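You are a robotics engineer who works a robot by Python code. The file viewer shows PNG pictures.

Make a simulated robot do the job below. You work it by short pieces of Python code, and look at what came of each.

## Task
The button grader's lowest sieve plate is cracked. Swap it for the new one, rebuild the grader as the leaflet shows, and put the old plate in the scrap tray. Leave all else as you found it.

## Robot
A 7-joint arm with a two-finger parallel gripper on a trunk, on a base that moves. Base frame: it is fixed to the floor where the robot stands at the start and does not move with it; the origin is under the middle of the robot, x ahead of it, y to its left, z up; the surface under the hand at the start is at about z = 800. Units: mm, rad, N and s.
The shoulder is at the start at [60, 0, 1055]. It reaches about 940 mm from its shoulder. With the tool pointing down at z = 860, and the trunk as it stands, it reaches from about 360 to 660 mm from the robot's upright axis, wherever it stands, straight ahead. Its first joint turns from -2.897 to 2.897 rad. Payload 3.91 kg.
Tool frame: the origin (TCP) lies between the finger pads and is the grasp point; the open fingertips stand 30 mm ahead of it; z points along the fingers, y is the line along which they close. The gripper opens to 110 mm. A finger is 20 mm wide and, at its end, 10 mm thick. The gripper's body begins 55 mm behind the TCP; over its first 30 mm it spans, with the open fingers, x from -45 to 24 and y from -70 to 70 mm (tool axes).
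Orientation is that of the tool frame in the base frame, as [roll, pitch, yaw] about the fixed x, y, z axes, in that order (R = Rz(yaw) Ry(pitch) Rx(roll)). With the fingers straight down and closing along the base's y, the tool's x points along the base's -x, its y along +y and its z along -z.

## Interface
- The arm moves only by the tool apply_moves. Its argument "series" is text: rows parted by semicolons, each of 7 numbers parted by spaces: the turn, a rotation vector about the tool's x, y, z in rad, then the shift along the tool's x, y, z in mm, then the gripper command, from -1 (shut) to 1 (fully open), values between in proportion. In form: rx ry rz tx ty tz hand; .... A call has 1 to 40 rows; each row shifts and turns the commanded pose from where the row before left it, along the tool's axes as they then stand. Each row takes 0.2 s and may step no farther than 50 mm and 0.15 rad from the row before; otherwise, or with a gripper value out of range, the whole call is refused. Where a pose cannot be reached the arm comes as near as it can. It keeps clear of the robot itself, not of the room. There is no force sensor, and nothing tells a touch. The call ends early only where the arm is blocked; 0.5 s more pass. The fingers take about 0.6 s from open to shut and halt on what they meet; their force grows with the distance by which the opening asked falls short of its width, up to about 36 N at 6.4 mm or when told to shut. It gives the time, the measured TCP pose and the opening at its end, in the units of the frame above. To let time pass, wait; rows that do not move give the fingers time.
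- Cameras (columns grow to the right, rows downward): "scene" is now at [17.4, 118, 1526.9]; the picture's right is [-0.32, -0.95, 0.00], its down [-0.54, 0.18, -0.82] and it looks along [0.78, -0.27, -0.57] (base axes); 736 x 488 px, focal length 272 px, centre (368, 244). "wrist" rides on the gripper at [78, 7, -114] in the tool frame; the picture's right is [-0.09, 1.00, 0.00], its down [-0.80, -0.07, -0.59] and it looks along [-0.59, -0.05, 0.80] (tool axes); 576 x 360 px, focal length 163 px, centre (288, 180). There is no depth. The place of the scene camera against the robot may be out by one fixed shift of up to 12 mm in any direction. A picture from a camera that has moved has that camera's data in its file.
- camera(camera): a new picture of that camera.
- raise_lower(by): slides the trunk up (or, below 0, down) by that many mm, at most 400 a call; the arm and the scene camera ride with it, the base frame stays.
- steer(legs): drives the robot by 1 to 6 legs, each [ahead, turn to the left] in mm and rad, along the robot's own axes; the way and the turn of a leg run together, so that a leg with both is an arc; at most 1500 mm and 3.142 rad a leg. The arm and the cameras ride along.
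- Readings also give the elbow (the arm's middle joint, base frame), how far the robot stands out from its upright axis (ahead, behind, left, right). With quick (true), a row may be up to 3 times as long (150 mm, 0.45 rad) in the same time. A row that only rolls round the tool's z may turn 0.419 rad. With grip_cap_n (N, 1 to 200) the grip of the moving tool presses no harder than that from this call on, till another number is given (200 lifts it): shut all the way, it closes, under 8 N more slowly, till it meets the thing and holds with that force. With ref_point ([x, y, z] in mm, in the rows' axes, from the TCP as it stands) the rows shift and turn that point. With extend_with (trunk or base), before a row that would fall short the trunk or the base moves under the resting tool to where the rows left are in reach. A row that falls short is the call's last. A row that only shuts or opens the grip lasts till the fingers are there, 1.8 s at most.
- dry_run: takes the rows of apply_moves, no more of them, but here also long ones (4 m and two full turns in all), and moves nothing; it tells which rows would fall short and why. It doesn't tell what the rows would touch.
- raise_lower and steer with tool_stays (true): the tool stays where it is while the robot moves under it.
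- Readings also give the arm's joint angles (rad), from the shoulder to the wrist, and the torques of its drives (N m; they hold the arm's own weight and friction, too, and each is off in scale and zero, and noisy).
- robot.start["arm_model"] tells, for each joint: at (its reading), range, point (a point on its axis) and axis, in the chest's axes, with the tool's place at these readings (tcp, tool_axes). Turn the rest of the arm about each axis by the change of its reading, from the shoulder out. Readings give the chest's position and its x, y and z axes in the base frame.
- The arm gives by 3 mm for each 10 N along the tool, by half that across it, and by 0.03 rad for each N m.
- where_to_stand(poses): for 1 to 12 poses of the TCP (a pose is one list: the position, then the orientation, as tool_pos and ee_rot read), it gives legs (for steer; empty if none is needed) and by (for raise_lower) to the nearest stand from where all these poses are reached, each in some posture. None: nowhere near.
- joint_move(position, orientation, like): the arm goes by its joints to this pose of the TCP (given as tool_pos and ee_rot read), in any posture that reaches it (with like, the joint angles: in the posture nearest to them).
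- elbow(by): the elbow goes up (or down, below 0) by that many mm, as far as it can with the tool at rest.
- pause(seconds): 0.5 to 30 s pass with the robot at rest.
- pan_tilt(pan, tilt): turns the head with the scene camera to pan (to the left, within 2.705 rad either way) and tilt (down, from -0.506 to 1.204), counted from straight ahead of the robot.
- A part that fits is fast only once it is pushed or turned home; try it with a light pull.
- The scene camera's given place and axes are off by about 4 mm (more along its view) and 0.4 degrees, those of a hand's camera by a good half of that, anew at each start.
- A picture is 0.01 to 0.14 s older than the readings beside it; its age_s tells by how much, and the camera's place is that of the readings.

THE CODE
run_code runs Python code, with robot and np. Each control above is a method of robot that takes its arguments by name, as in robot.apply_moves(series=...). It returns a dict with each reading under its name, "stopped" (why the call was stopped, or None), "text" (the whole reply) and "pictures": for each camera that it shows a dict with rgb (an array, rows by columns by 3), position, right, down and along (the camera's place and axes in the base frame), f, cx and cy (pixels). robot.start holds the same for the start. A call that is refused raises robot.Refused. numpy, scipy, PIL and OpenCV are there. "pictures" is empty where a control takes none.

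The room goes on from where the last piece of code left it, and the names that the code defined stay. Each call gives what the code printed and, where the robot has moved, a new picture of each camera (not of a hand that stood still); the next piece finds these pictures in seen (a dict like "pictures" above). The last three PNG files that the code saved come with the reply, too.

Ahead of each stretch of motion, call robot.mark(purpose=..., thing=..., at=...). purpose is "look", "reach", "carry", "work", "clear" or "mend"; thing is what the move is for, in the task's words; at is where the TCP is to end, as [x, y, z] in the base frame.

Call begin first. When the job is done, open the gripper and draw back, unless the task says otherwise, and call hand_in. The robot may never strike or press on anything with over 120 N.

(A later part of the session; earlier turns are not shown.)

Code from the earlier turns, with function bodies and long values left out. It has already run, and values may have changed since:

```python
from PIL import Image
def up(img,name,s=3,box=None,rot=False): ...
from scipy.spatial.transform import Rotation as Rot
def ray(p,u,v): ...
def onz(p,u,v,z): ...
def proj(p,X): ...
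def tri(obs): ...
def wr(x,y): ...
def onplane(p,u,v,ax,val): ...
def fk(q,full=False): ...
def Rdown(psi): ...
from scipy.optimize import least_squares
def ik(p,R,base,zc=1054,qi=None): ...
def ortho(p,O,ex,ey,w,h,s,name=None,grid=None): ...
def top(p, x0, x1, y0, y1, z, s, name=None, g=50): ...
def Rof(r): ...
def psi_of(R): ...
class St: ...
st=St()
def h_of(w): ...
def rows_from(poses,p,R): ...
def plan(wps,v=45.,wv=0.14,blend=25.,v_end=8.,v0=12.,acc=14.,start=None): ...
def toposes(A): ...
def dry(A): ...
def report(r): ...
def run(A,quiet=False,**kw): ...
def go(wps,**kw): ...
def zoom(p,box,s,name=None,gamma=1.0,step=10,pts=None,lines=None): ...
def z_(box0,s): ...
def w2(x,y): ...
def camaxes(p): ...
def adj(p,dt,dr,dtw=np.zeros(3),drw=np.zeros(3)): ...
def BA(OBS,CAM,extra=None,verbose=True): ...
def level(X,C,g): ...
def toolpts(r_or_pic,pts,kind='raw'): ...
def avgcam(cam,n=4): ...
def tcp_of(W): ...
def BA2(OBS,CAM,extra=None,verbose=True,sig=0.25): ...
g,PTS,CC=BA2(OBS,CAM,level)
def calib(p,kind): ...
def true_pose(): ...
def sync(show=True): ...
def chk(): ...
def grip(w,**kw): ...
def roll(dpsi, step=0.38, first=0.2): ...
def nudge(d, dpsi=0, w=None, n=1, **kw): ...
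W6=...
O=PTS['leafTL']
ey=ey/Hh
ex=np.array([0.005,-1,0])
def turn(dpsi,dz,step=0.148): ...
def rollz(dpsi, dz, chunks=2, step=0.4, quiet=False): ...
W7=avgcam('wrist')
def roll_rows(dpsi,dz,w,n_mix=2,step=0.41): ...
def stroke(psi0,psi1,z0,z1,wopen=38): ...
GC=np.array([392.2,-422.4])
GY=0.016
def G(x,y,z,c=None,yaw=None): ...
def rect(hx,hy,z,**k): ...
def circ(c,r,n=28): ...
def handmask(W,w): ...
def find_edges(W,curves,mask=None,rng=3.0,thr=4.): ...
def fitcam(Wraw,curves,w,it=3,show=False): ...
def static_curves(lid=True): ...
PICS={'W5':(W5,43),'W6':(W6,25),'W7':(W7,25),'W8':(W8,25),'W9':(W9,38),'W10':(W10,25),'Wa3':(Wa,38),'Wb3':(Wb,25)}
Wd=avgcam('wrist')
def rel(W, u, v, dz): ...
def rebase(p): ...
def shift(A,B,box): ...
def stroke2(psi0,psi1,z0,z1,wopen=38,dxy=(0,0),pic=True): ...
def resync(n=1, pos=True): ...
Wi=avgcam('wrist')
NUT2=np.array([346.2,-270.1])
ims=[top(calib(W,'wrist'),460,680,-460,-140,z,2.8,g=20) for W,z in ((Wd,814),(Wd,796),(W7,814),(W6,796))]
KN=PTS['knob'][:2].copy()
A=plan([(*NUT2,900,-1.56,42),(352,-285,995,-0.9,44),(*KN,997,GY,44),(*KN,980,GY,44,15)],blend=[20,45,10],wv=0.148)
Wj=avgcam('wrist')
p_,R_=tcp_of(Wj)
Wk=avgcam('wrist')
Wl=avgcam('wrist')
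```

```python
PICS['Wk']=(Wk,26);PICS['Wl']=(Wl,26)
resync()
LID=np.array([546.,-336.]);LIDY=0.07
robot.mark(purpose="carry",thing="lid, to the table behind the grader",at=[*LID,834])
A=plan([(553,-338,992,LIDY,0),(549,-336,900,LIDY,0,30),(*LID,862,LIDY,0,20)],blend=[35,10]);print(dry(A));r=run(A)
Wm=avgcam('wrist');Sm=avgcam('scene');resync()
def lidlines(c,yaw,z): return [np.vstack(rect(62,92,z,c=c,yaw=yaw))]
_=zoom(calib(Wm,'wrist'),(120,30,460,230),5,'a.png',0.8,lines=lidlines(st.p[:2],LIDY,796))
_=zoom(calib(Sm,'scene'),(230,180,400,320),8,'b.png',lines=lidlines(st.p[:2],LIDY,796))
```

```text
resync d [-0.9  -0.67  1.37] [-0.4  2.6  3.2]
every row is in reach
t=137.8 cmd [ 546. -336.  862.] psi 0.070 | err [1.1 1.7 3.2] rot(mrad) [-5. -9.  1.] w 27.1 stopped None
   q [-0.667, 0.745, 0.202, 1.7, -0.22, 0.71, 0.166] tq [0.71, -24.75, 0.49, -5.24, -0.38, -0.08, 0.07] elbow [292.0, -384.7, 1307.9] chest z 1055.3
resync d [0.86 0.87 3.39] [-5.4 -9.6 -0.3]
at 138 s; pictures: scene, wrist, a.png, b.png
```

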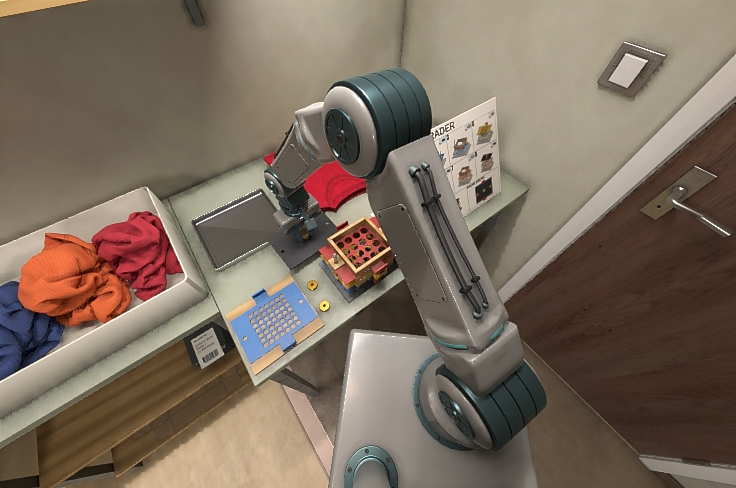

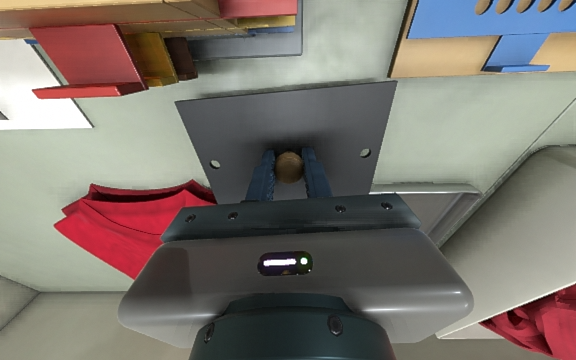

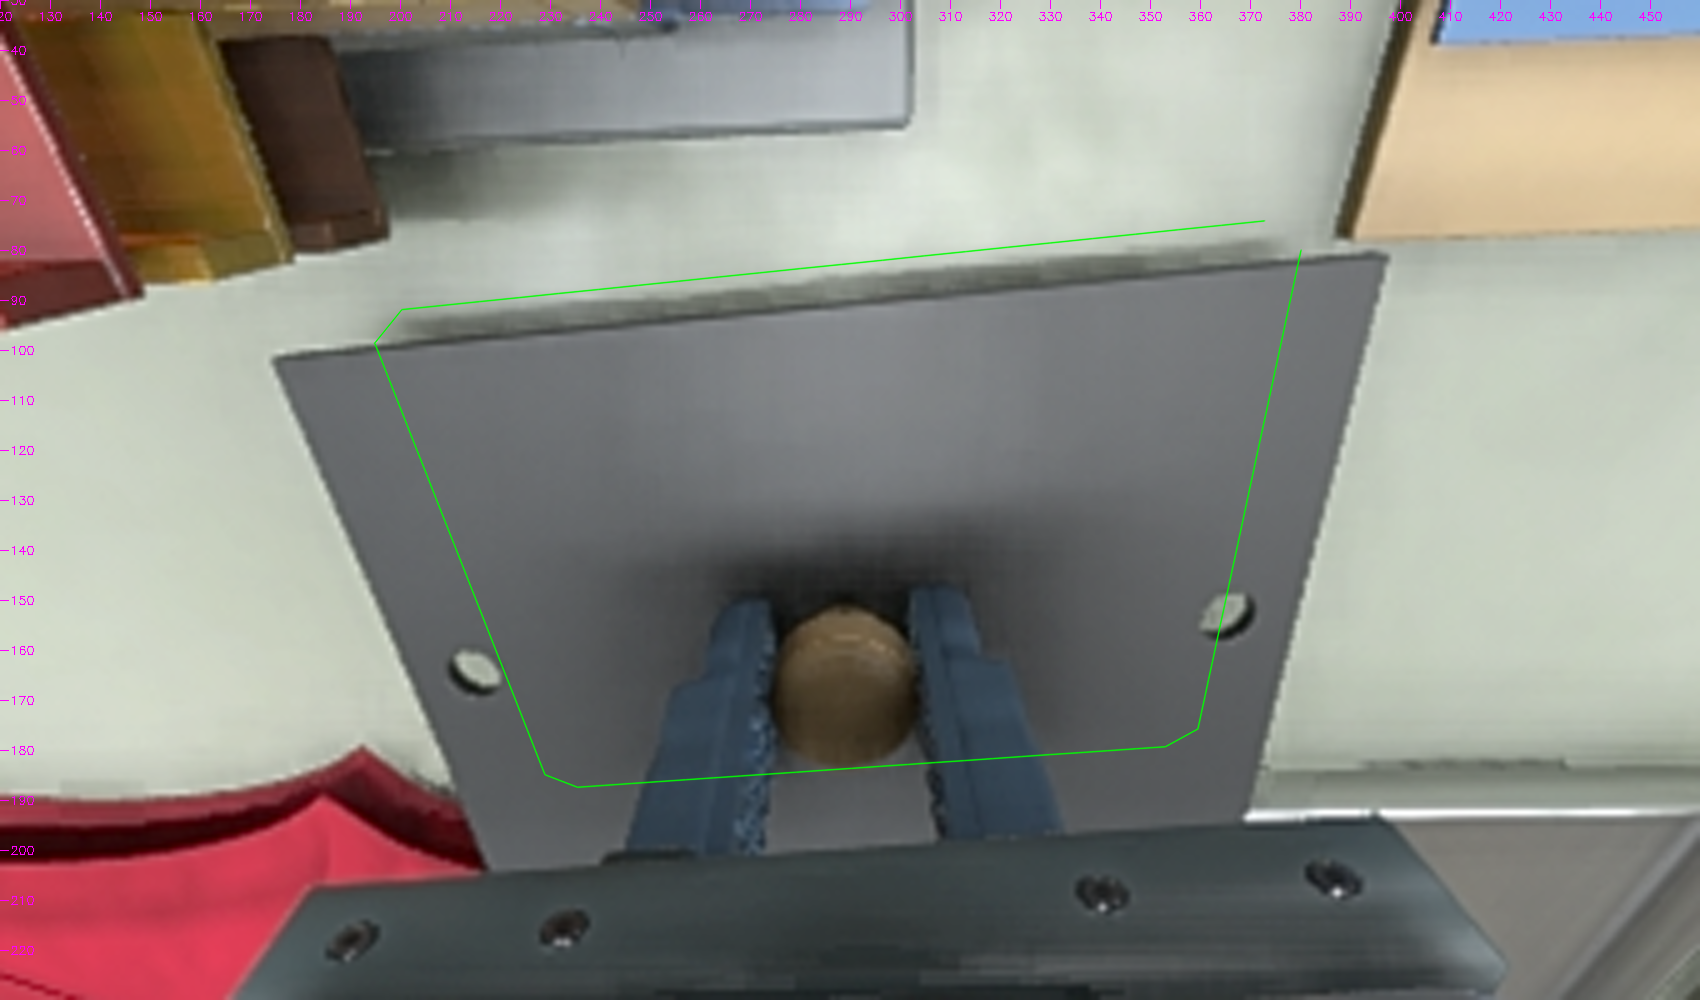

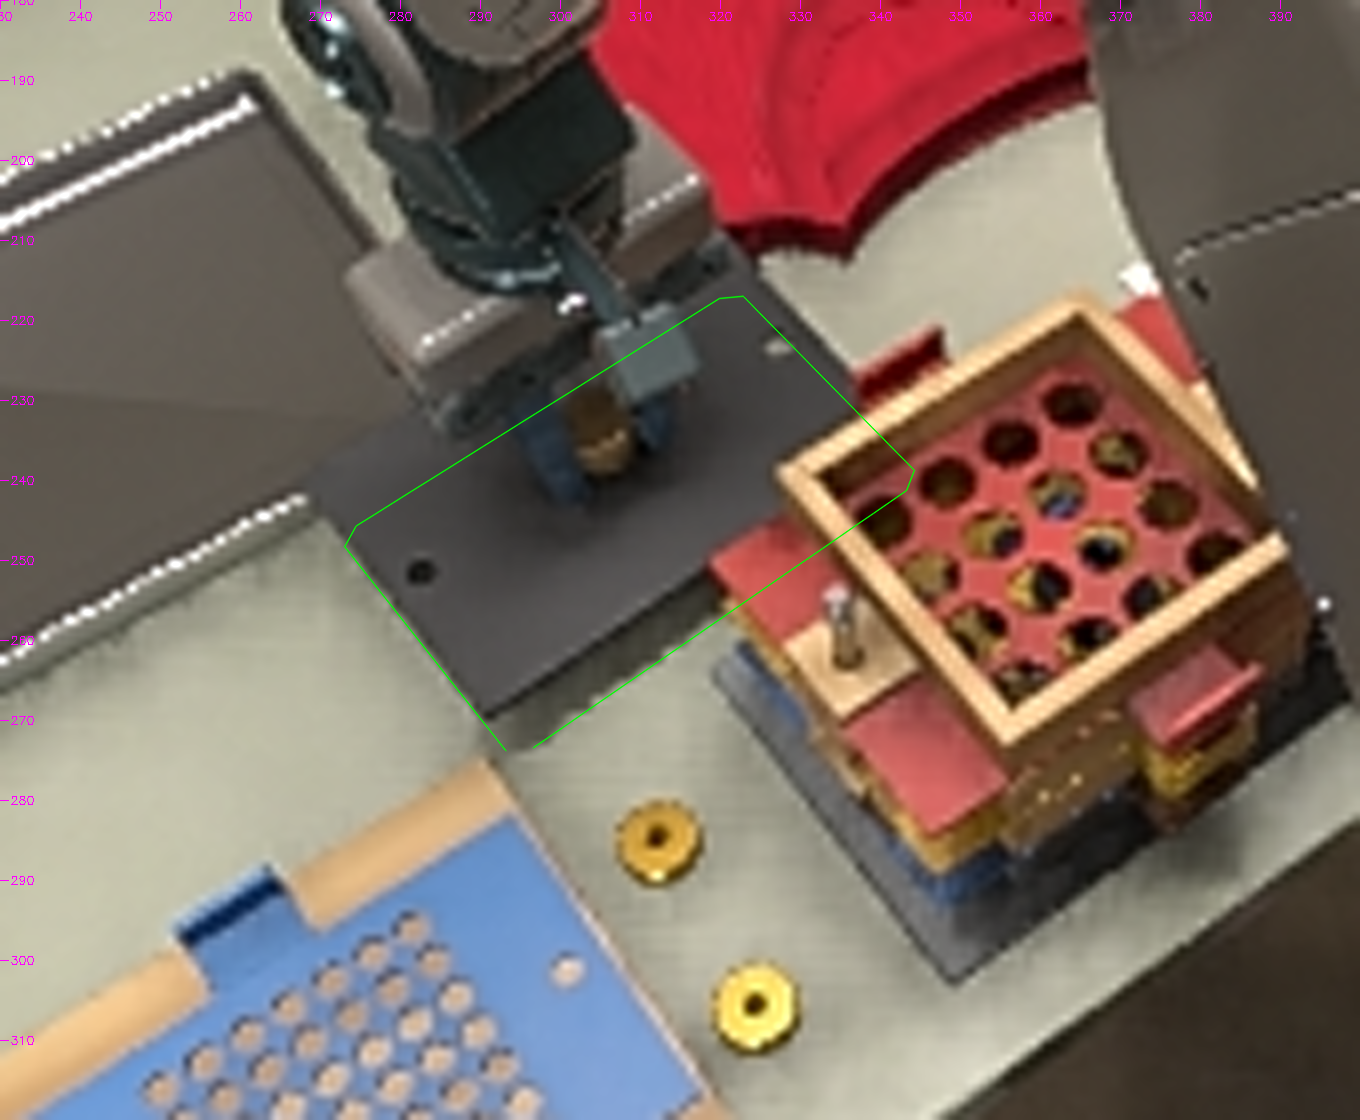

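```python
PICS['Wm']=(Wm,27)
LID=np.array([544.5,-336.5])
r=go([(*LID,850,LIDY,0),(*LID,832,LIDY,0)],v=8,v0=5,v_end=3,blend=4)
Wn=avgcam('wrist');chk();Sn=avgcam('scene')
_=zoom(calib(Wn,'wrist'),(120,30,460,230),5,'a.png',0.8)
_=zoom(calib(Sn,'scene'),(230,180,400,320),8,'b.png')
```

```text
t=139.2 cmd [ 544.5 -336.5  832. ] psi 0.070 | err [-1.1 -2.9  4.9] rot(mrad) [ 3.  3. -0.] w 26.9 stopped None
   q [-0.66, 0.799, 0.197, 1.702, -0.223, 0.667, 0.159] tq [-0.57, -13.89, 0.47, -2.8, -0.21, -0.79, 0.09] elbow [306.3, -389.5, 1294.6] chest z 1056.3
true [ 544.56 -337.55  835.93] minus cmd [ 0.06 -1.05  3.93] rot [6.7 2.1 0.1]
at 139 s; pictures: scene, wrist, a.png, b.png
```

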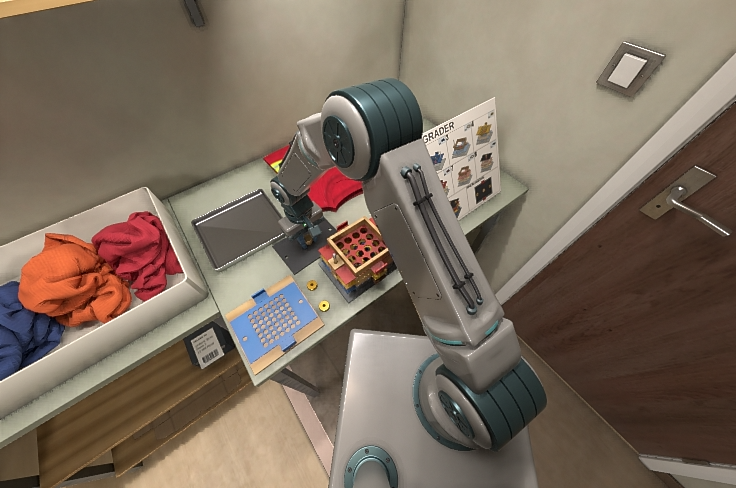

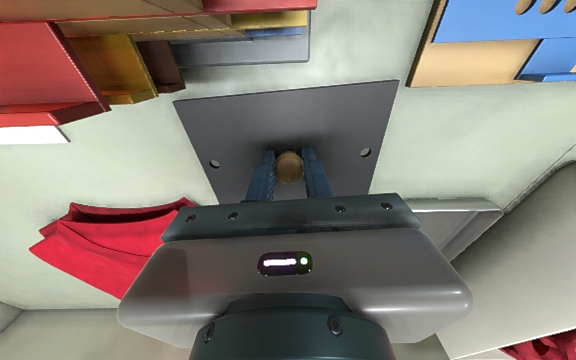

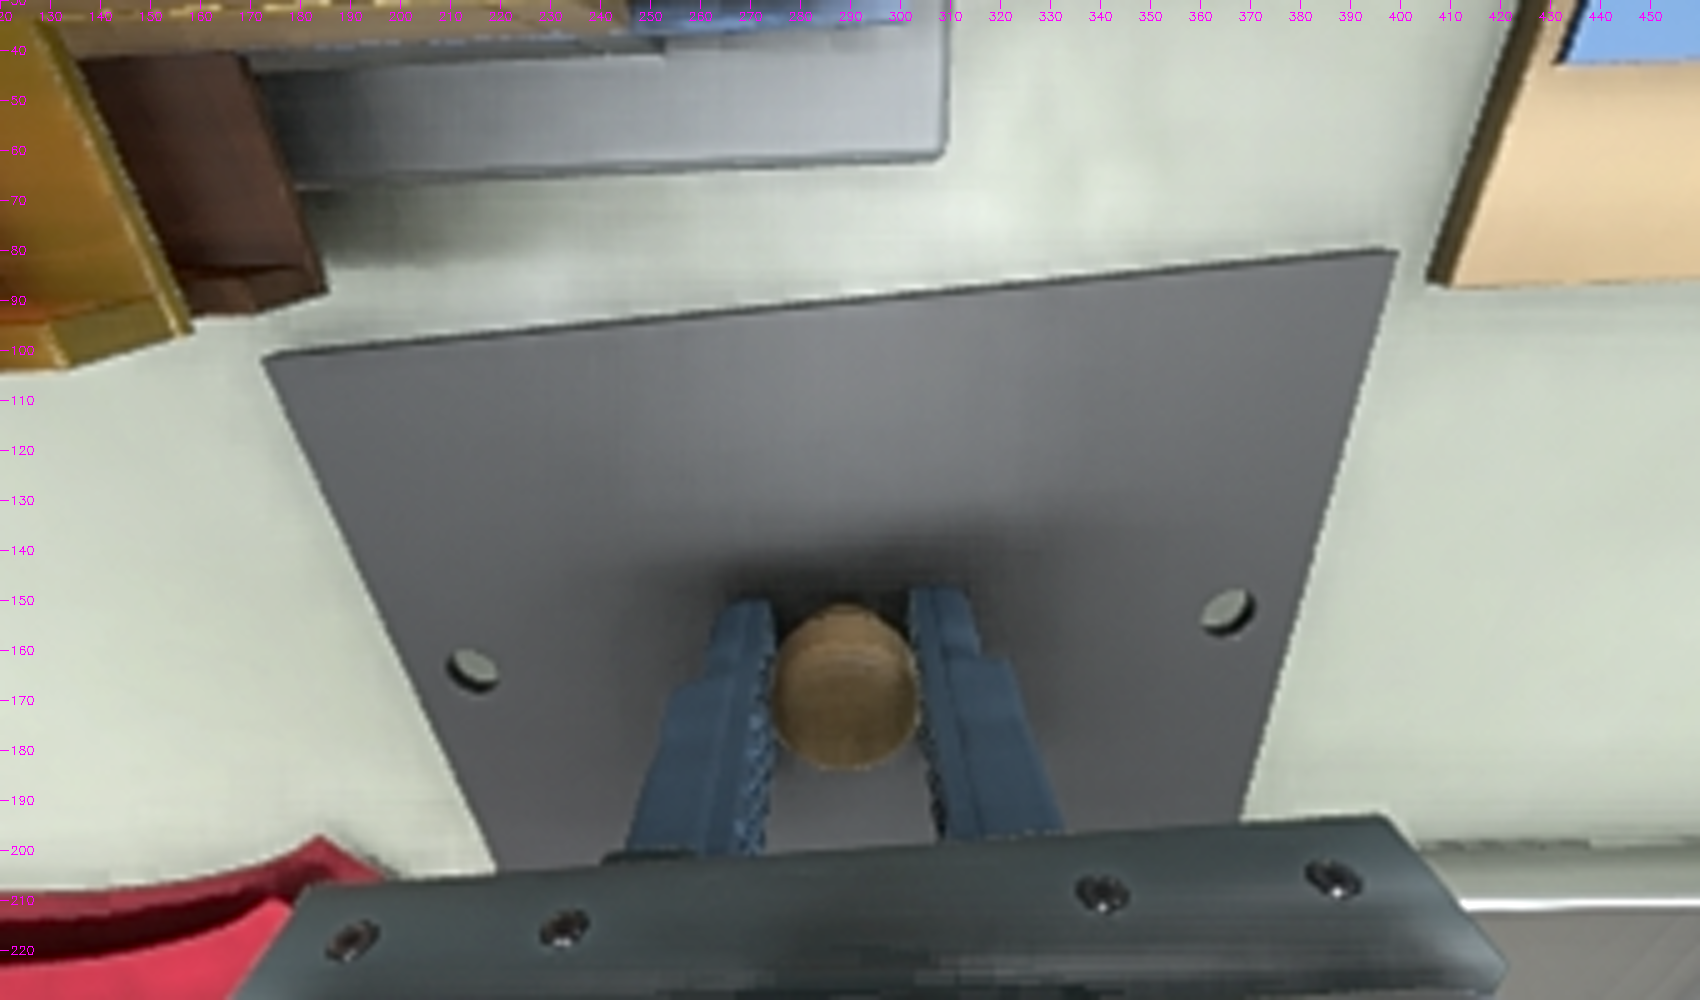

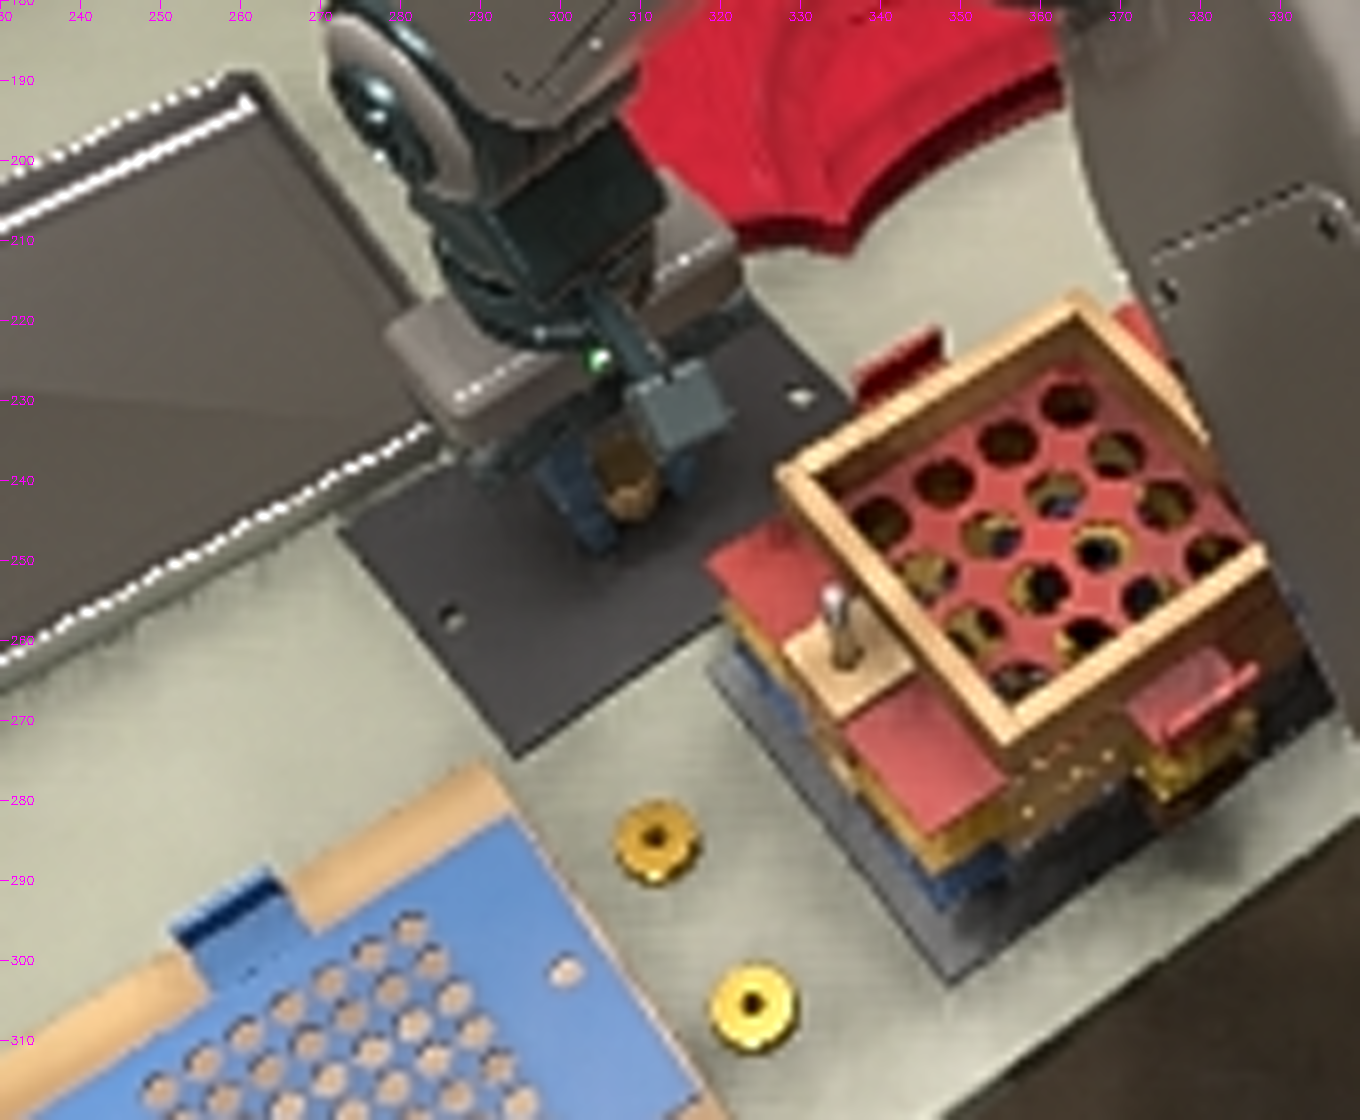

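```python
PICS['Wn']=(Wn,27)
LID=np.array([544.2,-338.0]);LIDZ=802.0
PSI=-np.pi/2+GY
robot.mark(purpose="clear",thing="lid",at=[*LID,880])
nudge([0,0,3.5],w=0,quiet=True);grip(42)
resync()
FW=G(-58.5,0,0)[:2]
robot.mark(purpose="reach",thing="top frame, by its near wall",at=[*FW,928])
A=plan([(*LID,885,LIDY,42),(530,-342,990,-0.4,30),(*FW,985,PSI,18),(*FW,960,PSI,18,15)],blend=[20,45,14],wv=0.148)
print(len(A),dry(A));r=run(A)
Wo=avgcam('wrist');resync()
def framelines(z,c=None,yaw=None,ear=None):
    k=dict(c=c,yaw=yaw);return rect(62,62,z,**k)+rect(55,55,z,**k)
_=zoom(calib(Wo,'wrist'),(230,20,470,220),7,'a.png',0.8,lines=framelines(913.4),pts=[PTS['rodL']])
```

```text
grip -> 41.5 t 140.2 None
resync d [-0.66 -0.78  0.61] [ 0.5  1.  -1.3]
15 every row is in reach
t=143.8 cmd [ 333.71 -423.34  960.  ] psi -1.555 | err [ 2.49 -1.96 -4.7 ] rot(mrad) [ 6. -0. -3.] w 18.6 stopped None
   q [-0.689, 0.168, -0.124, 2.358, 0.044, 0.62, 1.342] tq [-0.46, -12.81, 0.23, -4.81, -0.14, 0.27, 0.09] elbow [104.6, -378.1, 1423.8] chest z 1055.1
resync d [ 2.49 -1.94 -4.99] [ 4.9  0.1 -3.3]
at 144 s; pictures: scene, wrist, a.png
```

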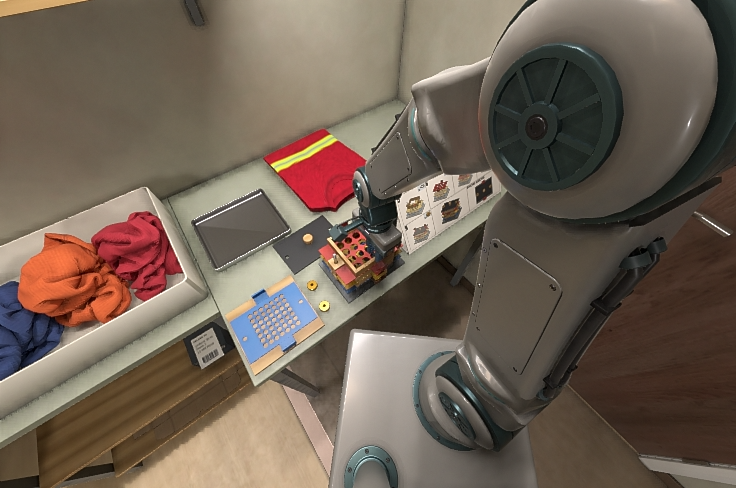

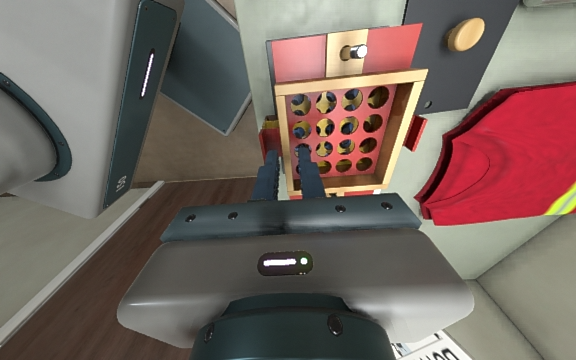

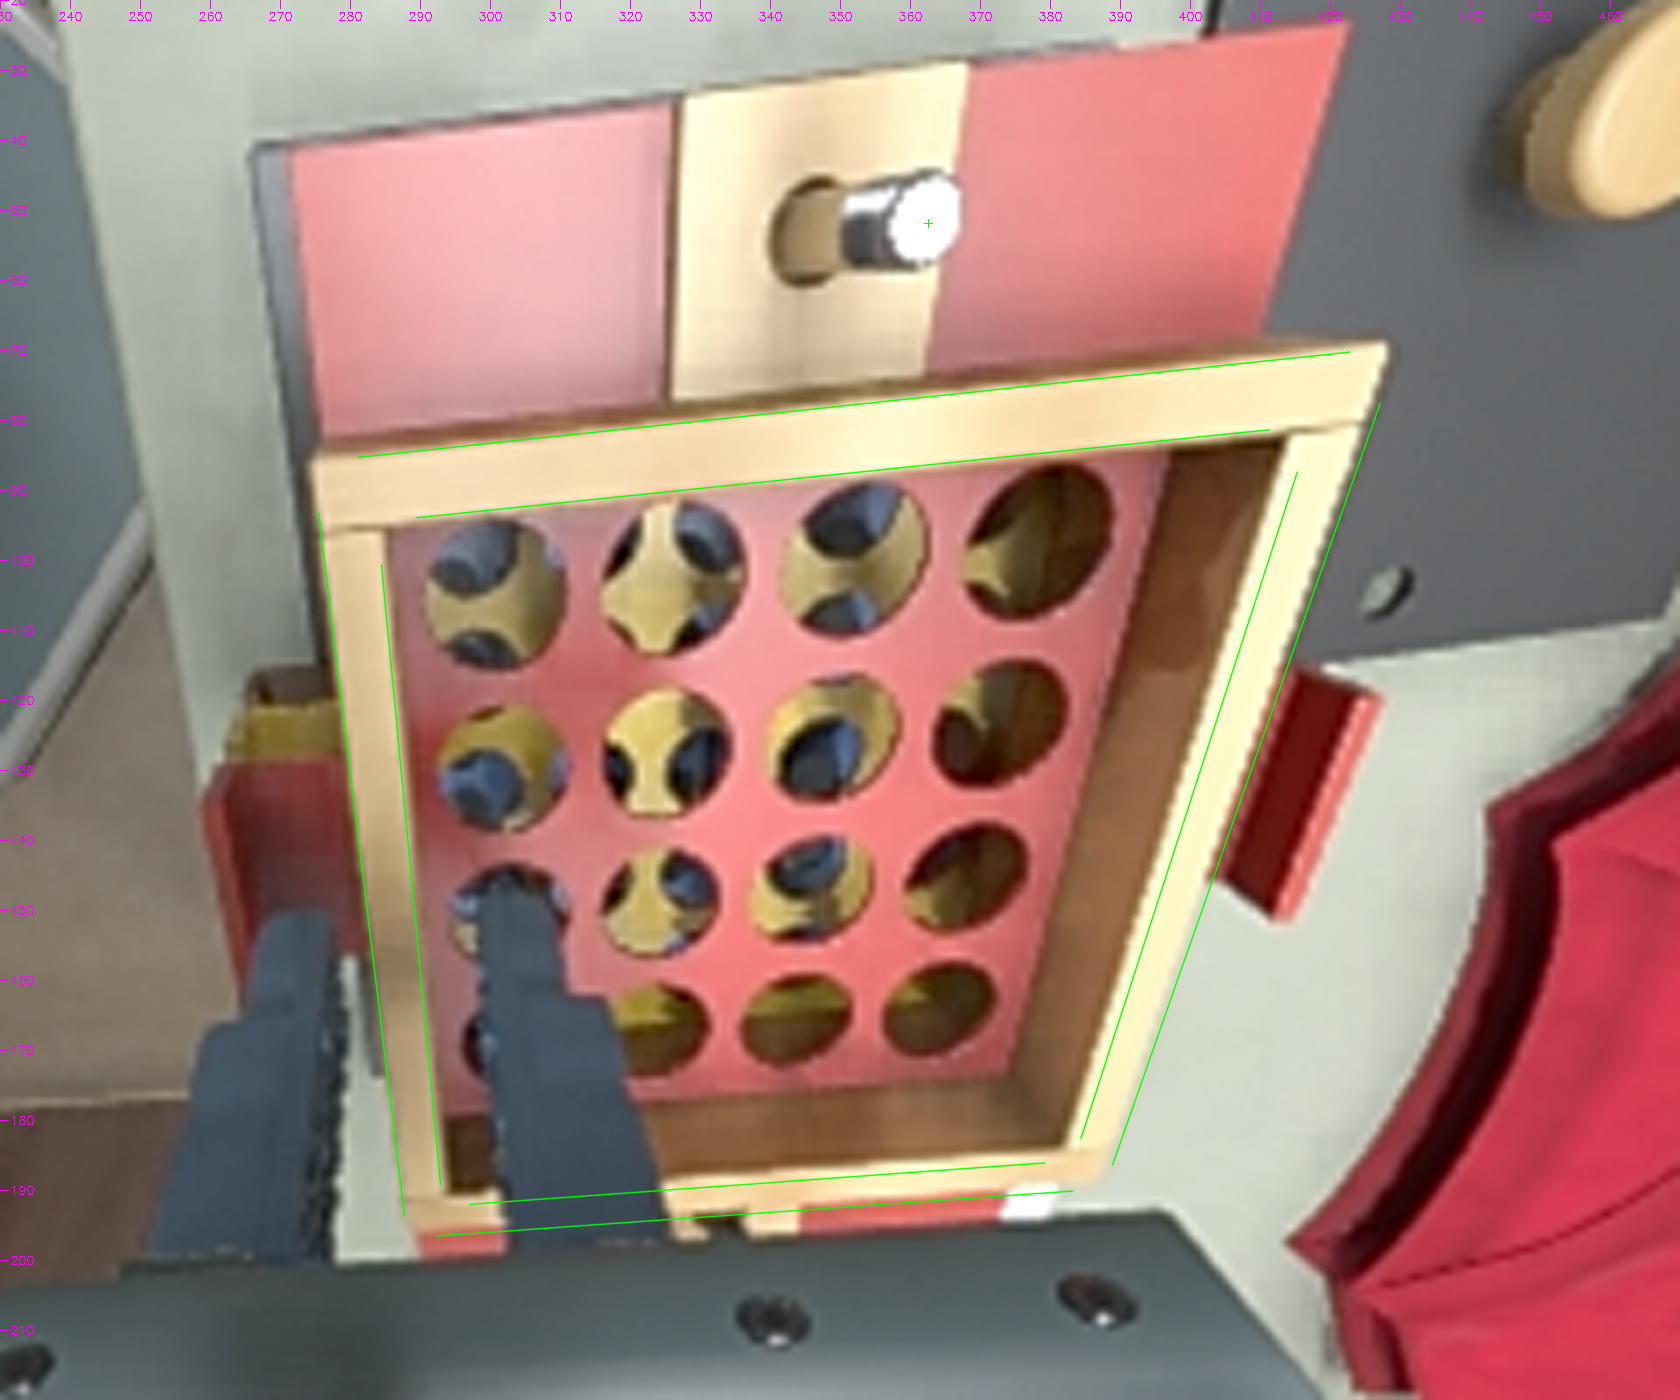

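```python
def fitobj(W,fun,x0,sig,w=None,it=3,show=True,mask=None,rng0=3):
    """W calibrated picture; fun(x)->curves"""
    x=np.array(x0,float);x0=x.copy();sig=np.array(sig,float)
    if mask is None and w is not None: mask=handmask(W,w)
    for j in range(it):
        cv=fun(x);E=find_edges(W,cv,mask,rng=rng0 if j==0 else 1.5)
        U=np.array([e[2] for e in E]);N=np.array([e[3] for e in E]);idx=[(e[0],e[1]) for e in E]
        def f(x):
            cv=fun(x);X=np.array([cv[c][i] for c,i in idx]);return np.r_[((proj(W,X)-U)*N).sum(1)/0.5,(x-x0)/sig]
        s=least_squares(f,x,loss='cauchy');x=s.x
    if show: print('fit',np.round(x,4).tolist(),'n',len(E),'med %.2f'%(np.median(np.abs(s.fun[:len(E)]))*0.5))
    return x
def cw(Wraw):
    W=calib(Wraw,'wrist');W['raw']=Wraw;W['tcp'],W['R']=tcp_of(Wraw);return W
def seg(a,b,n=14,**k): return np.linspace(G(*a,**k),G(*b,**k),n+2)[1:-1]
def frame_fun(x):
    cx,cy,yaw,z,ho,hi,ze,ew=x;k=dict(c=(cx,cy),yaw=yaw)
    return rect(ho,ho,z,**k)+rect(hi,hi,z,**k)+circ(G(0,78,ze,**k),5.5,20)+[seg((-ew,92,ze),(ew,92,ze),**k),seg((ew,92,ze),(ew,66,ze),**k),seg((-ew,92,ze),(-ew,66,ze),**k)]
W=cw(Wo);x=fitobj(W,frame_fun,[*GC,GY,913.4,62,54,898,14],[3,3,.03,1,.3,1,4,2],18.6)
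print(W['tcp'],psi_of(W['R']))
_=zoom(W,(230,20,470,220),7,'a.png',0.8,lines=frame_fun(x),pts=[PTS['rodL']])
```

```text
fit [391.9867, -422.245, 0.0166, 911.915, 62.0341, 54.1203, 895.3477, 15.9291] n 215 med 0.16
[ 336.2  -425.25  954.71] -1.5585120210262176
at 144 s; pictures: a.png
```

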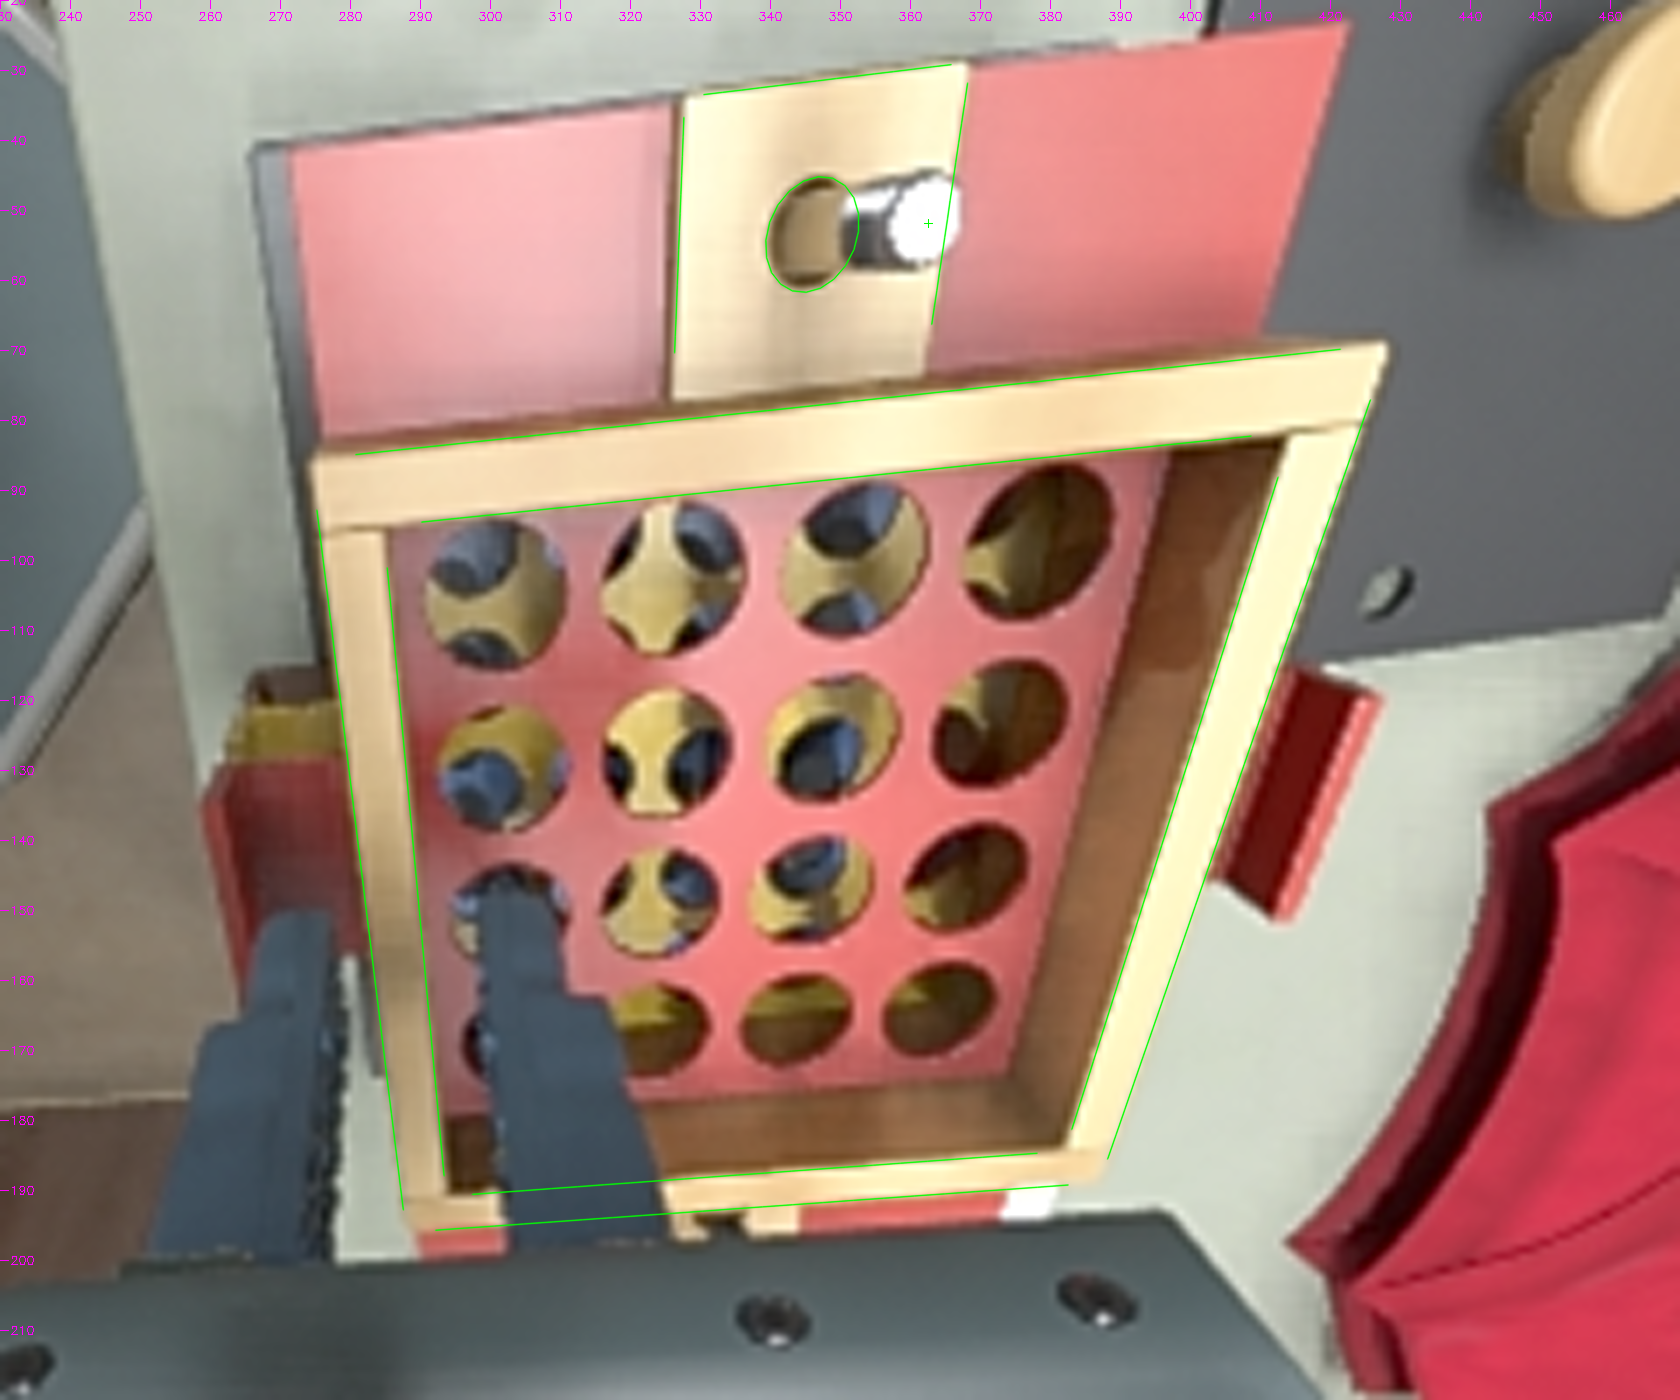

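```python
PICS['Wo']=(Wo,18.6)
def soft_sync(gp=1.0,gt=0.5,gy=0.8,W=None,show=True):
    p,R=(W['tcp'],W['R']) if W is not None else true_pose()
    Rm=Rof(st.last);pm=np.array(st.last['tool_pos'])
    Rn=Rot.from_matrix(np.array([R,Rm])).mean().as_matrix();e=Rot.from_matrix(Rn@st.R.T).as_rotvec();d=(p+pm)/2-st.p
    if show: print('sync d',d,(e*1000).round(1))
    st.p=st.p+gp*d;st.R=Rot.from_rotvec(e*[gt,gt,gy]).as_matrix()@st.R
    ps=psi_of(st.R);st.psi=ps+2*np.pi*np.round((st.psi-ps)/(2*np.pi))
FW=G(-58,0,0,c=x[:2],yaw=x[2])[:2]
go([(*FW,943,PSI,17),(*FW,926.5,PSI,17)],v=12,v_end=4,blend=5)
chk();grip(0)
Wp=cw(avgcam('wrist'));x3=fitobj(Wp,frame_fun,[*GC,GY,912,62,54,895.5,16],[3,3,.03,1,.1,.1,1,.1],8);print(Wp['tcp'])
robot.mark(purpose="carry",thing="top frame, off the rods",at=[*FW,988])
go([(*FW,988,PSI,0)],v=12,v0=4,v_end=8)
Wq=cw(avgcam('wrist'));chk()
Image.fromarray(np.vstack([zoom(W,(250,20,490,215),5,None,0.8) for W in (Wp,Wq)])).save('a.png')
```

```text
t=144.8 cmd [ 333.99 -423.21  926.5 ] psi -1.555 | err [0.31 0.31 0.3 ] rot(mrad) [-1.  9.  8.] w 16.8 stopped None
   q [-0.693, 0.232, -0.115, 2.386, 0.045, 0.531, 1.344] tq [0.37, -13.11, 0.21, -4.07, 0.05, 0.08, 0.02] elbow [131.7, -378.2, 1414.3] chest z 1055.1
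true [ 333.85 -421.69  925.95] minus cmd [-0.14  1.52 -0.55] rot [-3.9  7.4  7. ]
grip -> 7.0 t 145.3 None
fit [391.7718, -421.4647, 0.019, 911.2108, 61.976, 53.988, 894.5025, 15.9637] n 155 med 0.18
[ 333.93 -421.68  925.93]
t=146.9 cmd [ 333.99 -423.21  988.  ] psi -1.555 | err [-0.89  0.31  0.8 ] rot(mrad) [-4.  8.  7.] w 7.0 stopped None
   q [-0.703, 0.086, -0.12, 2.328, 0.009, 0.735, 1.379] tq [-0.23, -10.77, 0.28, -5.55, -0.12, 0.07, 0.1] elbow [77.4, -375.5, 1431.4] chest z 1055.1
true [ 332.61 -421.57  988.74] minus cmd [-1.39  1.64  0.74] rot [-3.8  7.1  5.9]
at 147 s; pictures: scene, wrist, a.png
```

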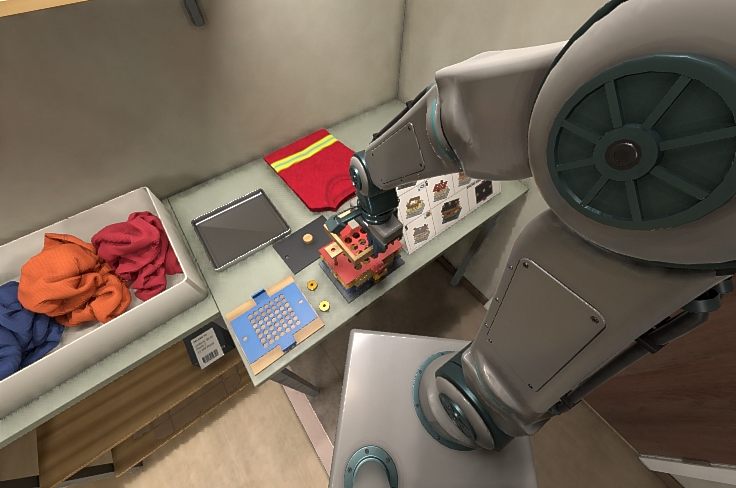

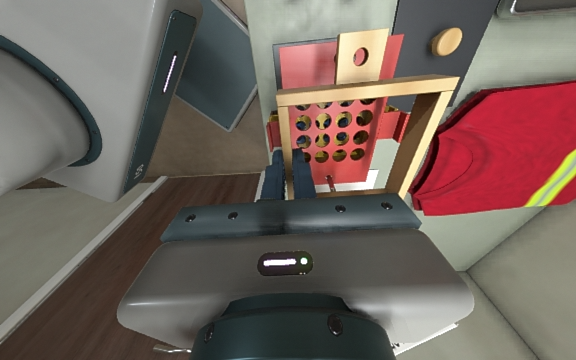

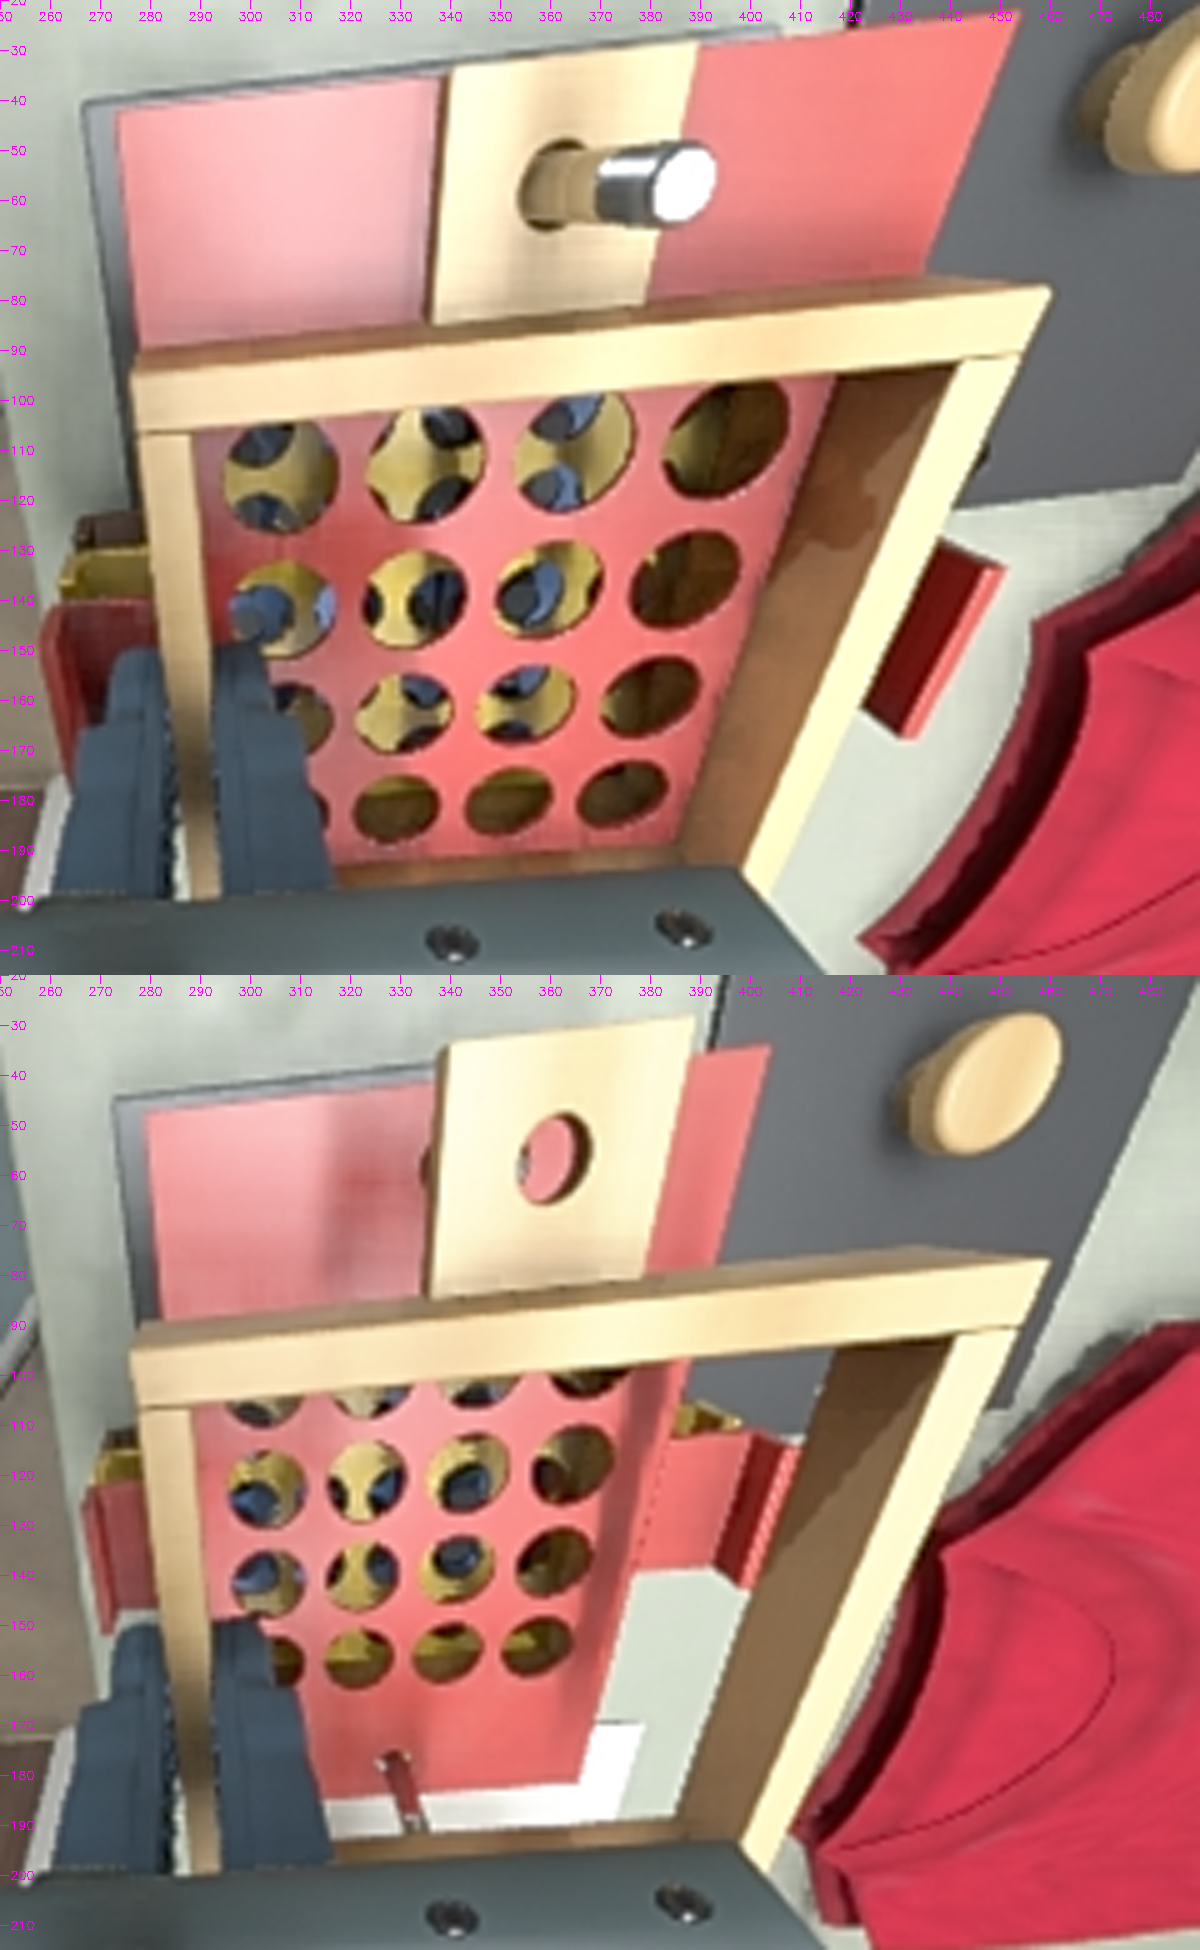

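```python
PICS['Wp']=(Wp['raw'],7);PICS['Wq']=(Wq['raw'],7)
soft_sync(gp=0.7,W=Wq)
F3C=np.array([543.,-308.]);F3Y=0.05
T=G(-58,0,0,c=F3C,yaw=F3Y)[:2];ps=-np.pi/2+F3Y
robot.mark(purpose="carry",thing="top frame, onto the lid",at=[*T,842])
A=plan([(T[0]+3,T[1]+2,992,ps,0),(T[0]+2,T[1]+1,900,ps,0,30),(*T,866,ps,0,20)],blend=[30,10]);print(dry(A));r=run(A)
Wr=cw(avgcam('wrist'));Sr=calib(avgcam('scene'),'scene');chk()
_=zoom(Wr,(220,0,520,220),5,'a.png',0.8,lines=rect(62,62,802,c=F3C,yaw=F3Y))
_=zoom(Sr,(230,180,400,320),8,'b.png',lines=rect(62,62,802,c=F3C,yaw=F3Y))
```

```text
sync d [-1.14  0.97  0.77] [-4.   7.3  6.5]
every row is in reach
t=149.3 cmd [ 485.07 -310.9   866.  ] psi -1.521 | err [-0.37 -2.4  -0.3 ] rot(mrad) [ 1.  3. -1.] w 7.0 stopped None
   q [-0.897, 0.628, -0.044, 1.922, 0.049, 0.595, 1.597] tq [0.42, -23.22, 0.26, -4.64, 0.05, 0.15, 0.03] elbow [262.1, -332.4, 1339.7] chest z 1055.3
true [ 484.22 -312.31  866.06] minus cmd [-0.85 -1.41  0.06] rot [-0.6  2.6 -2.4]
at 149 s; pictures: scene, wrist, a.png, b.png
```

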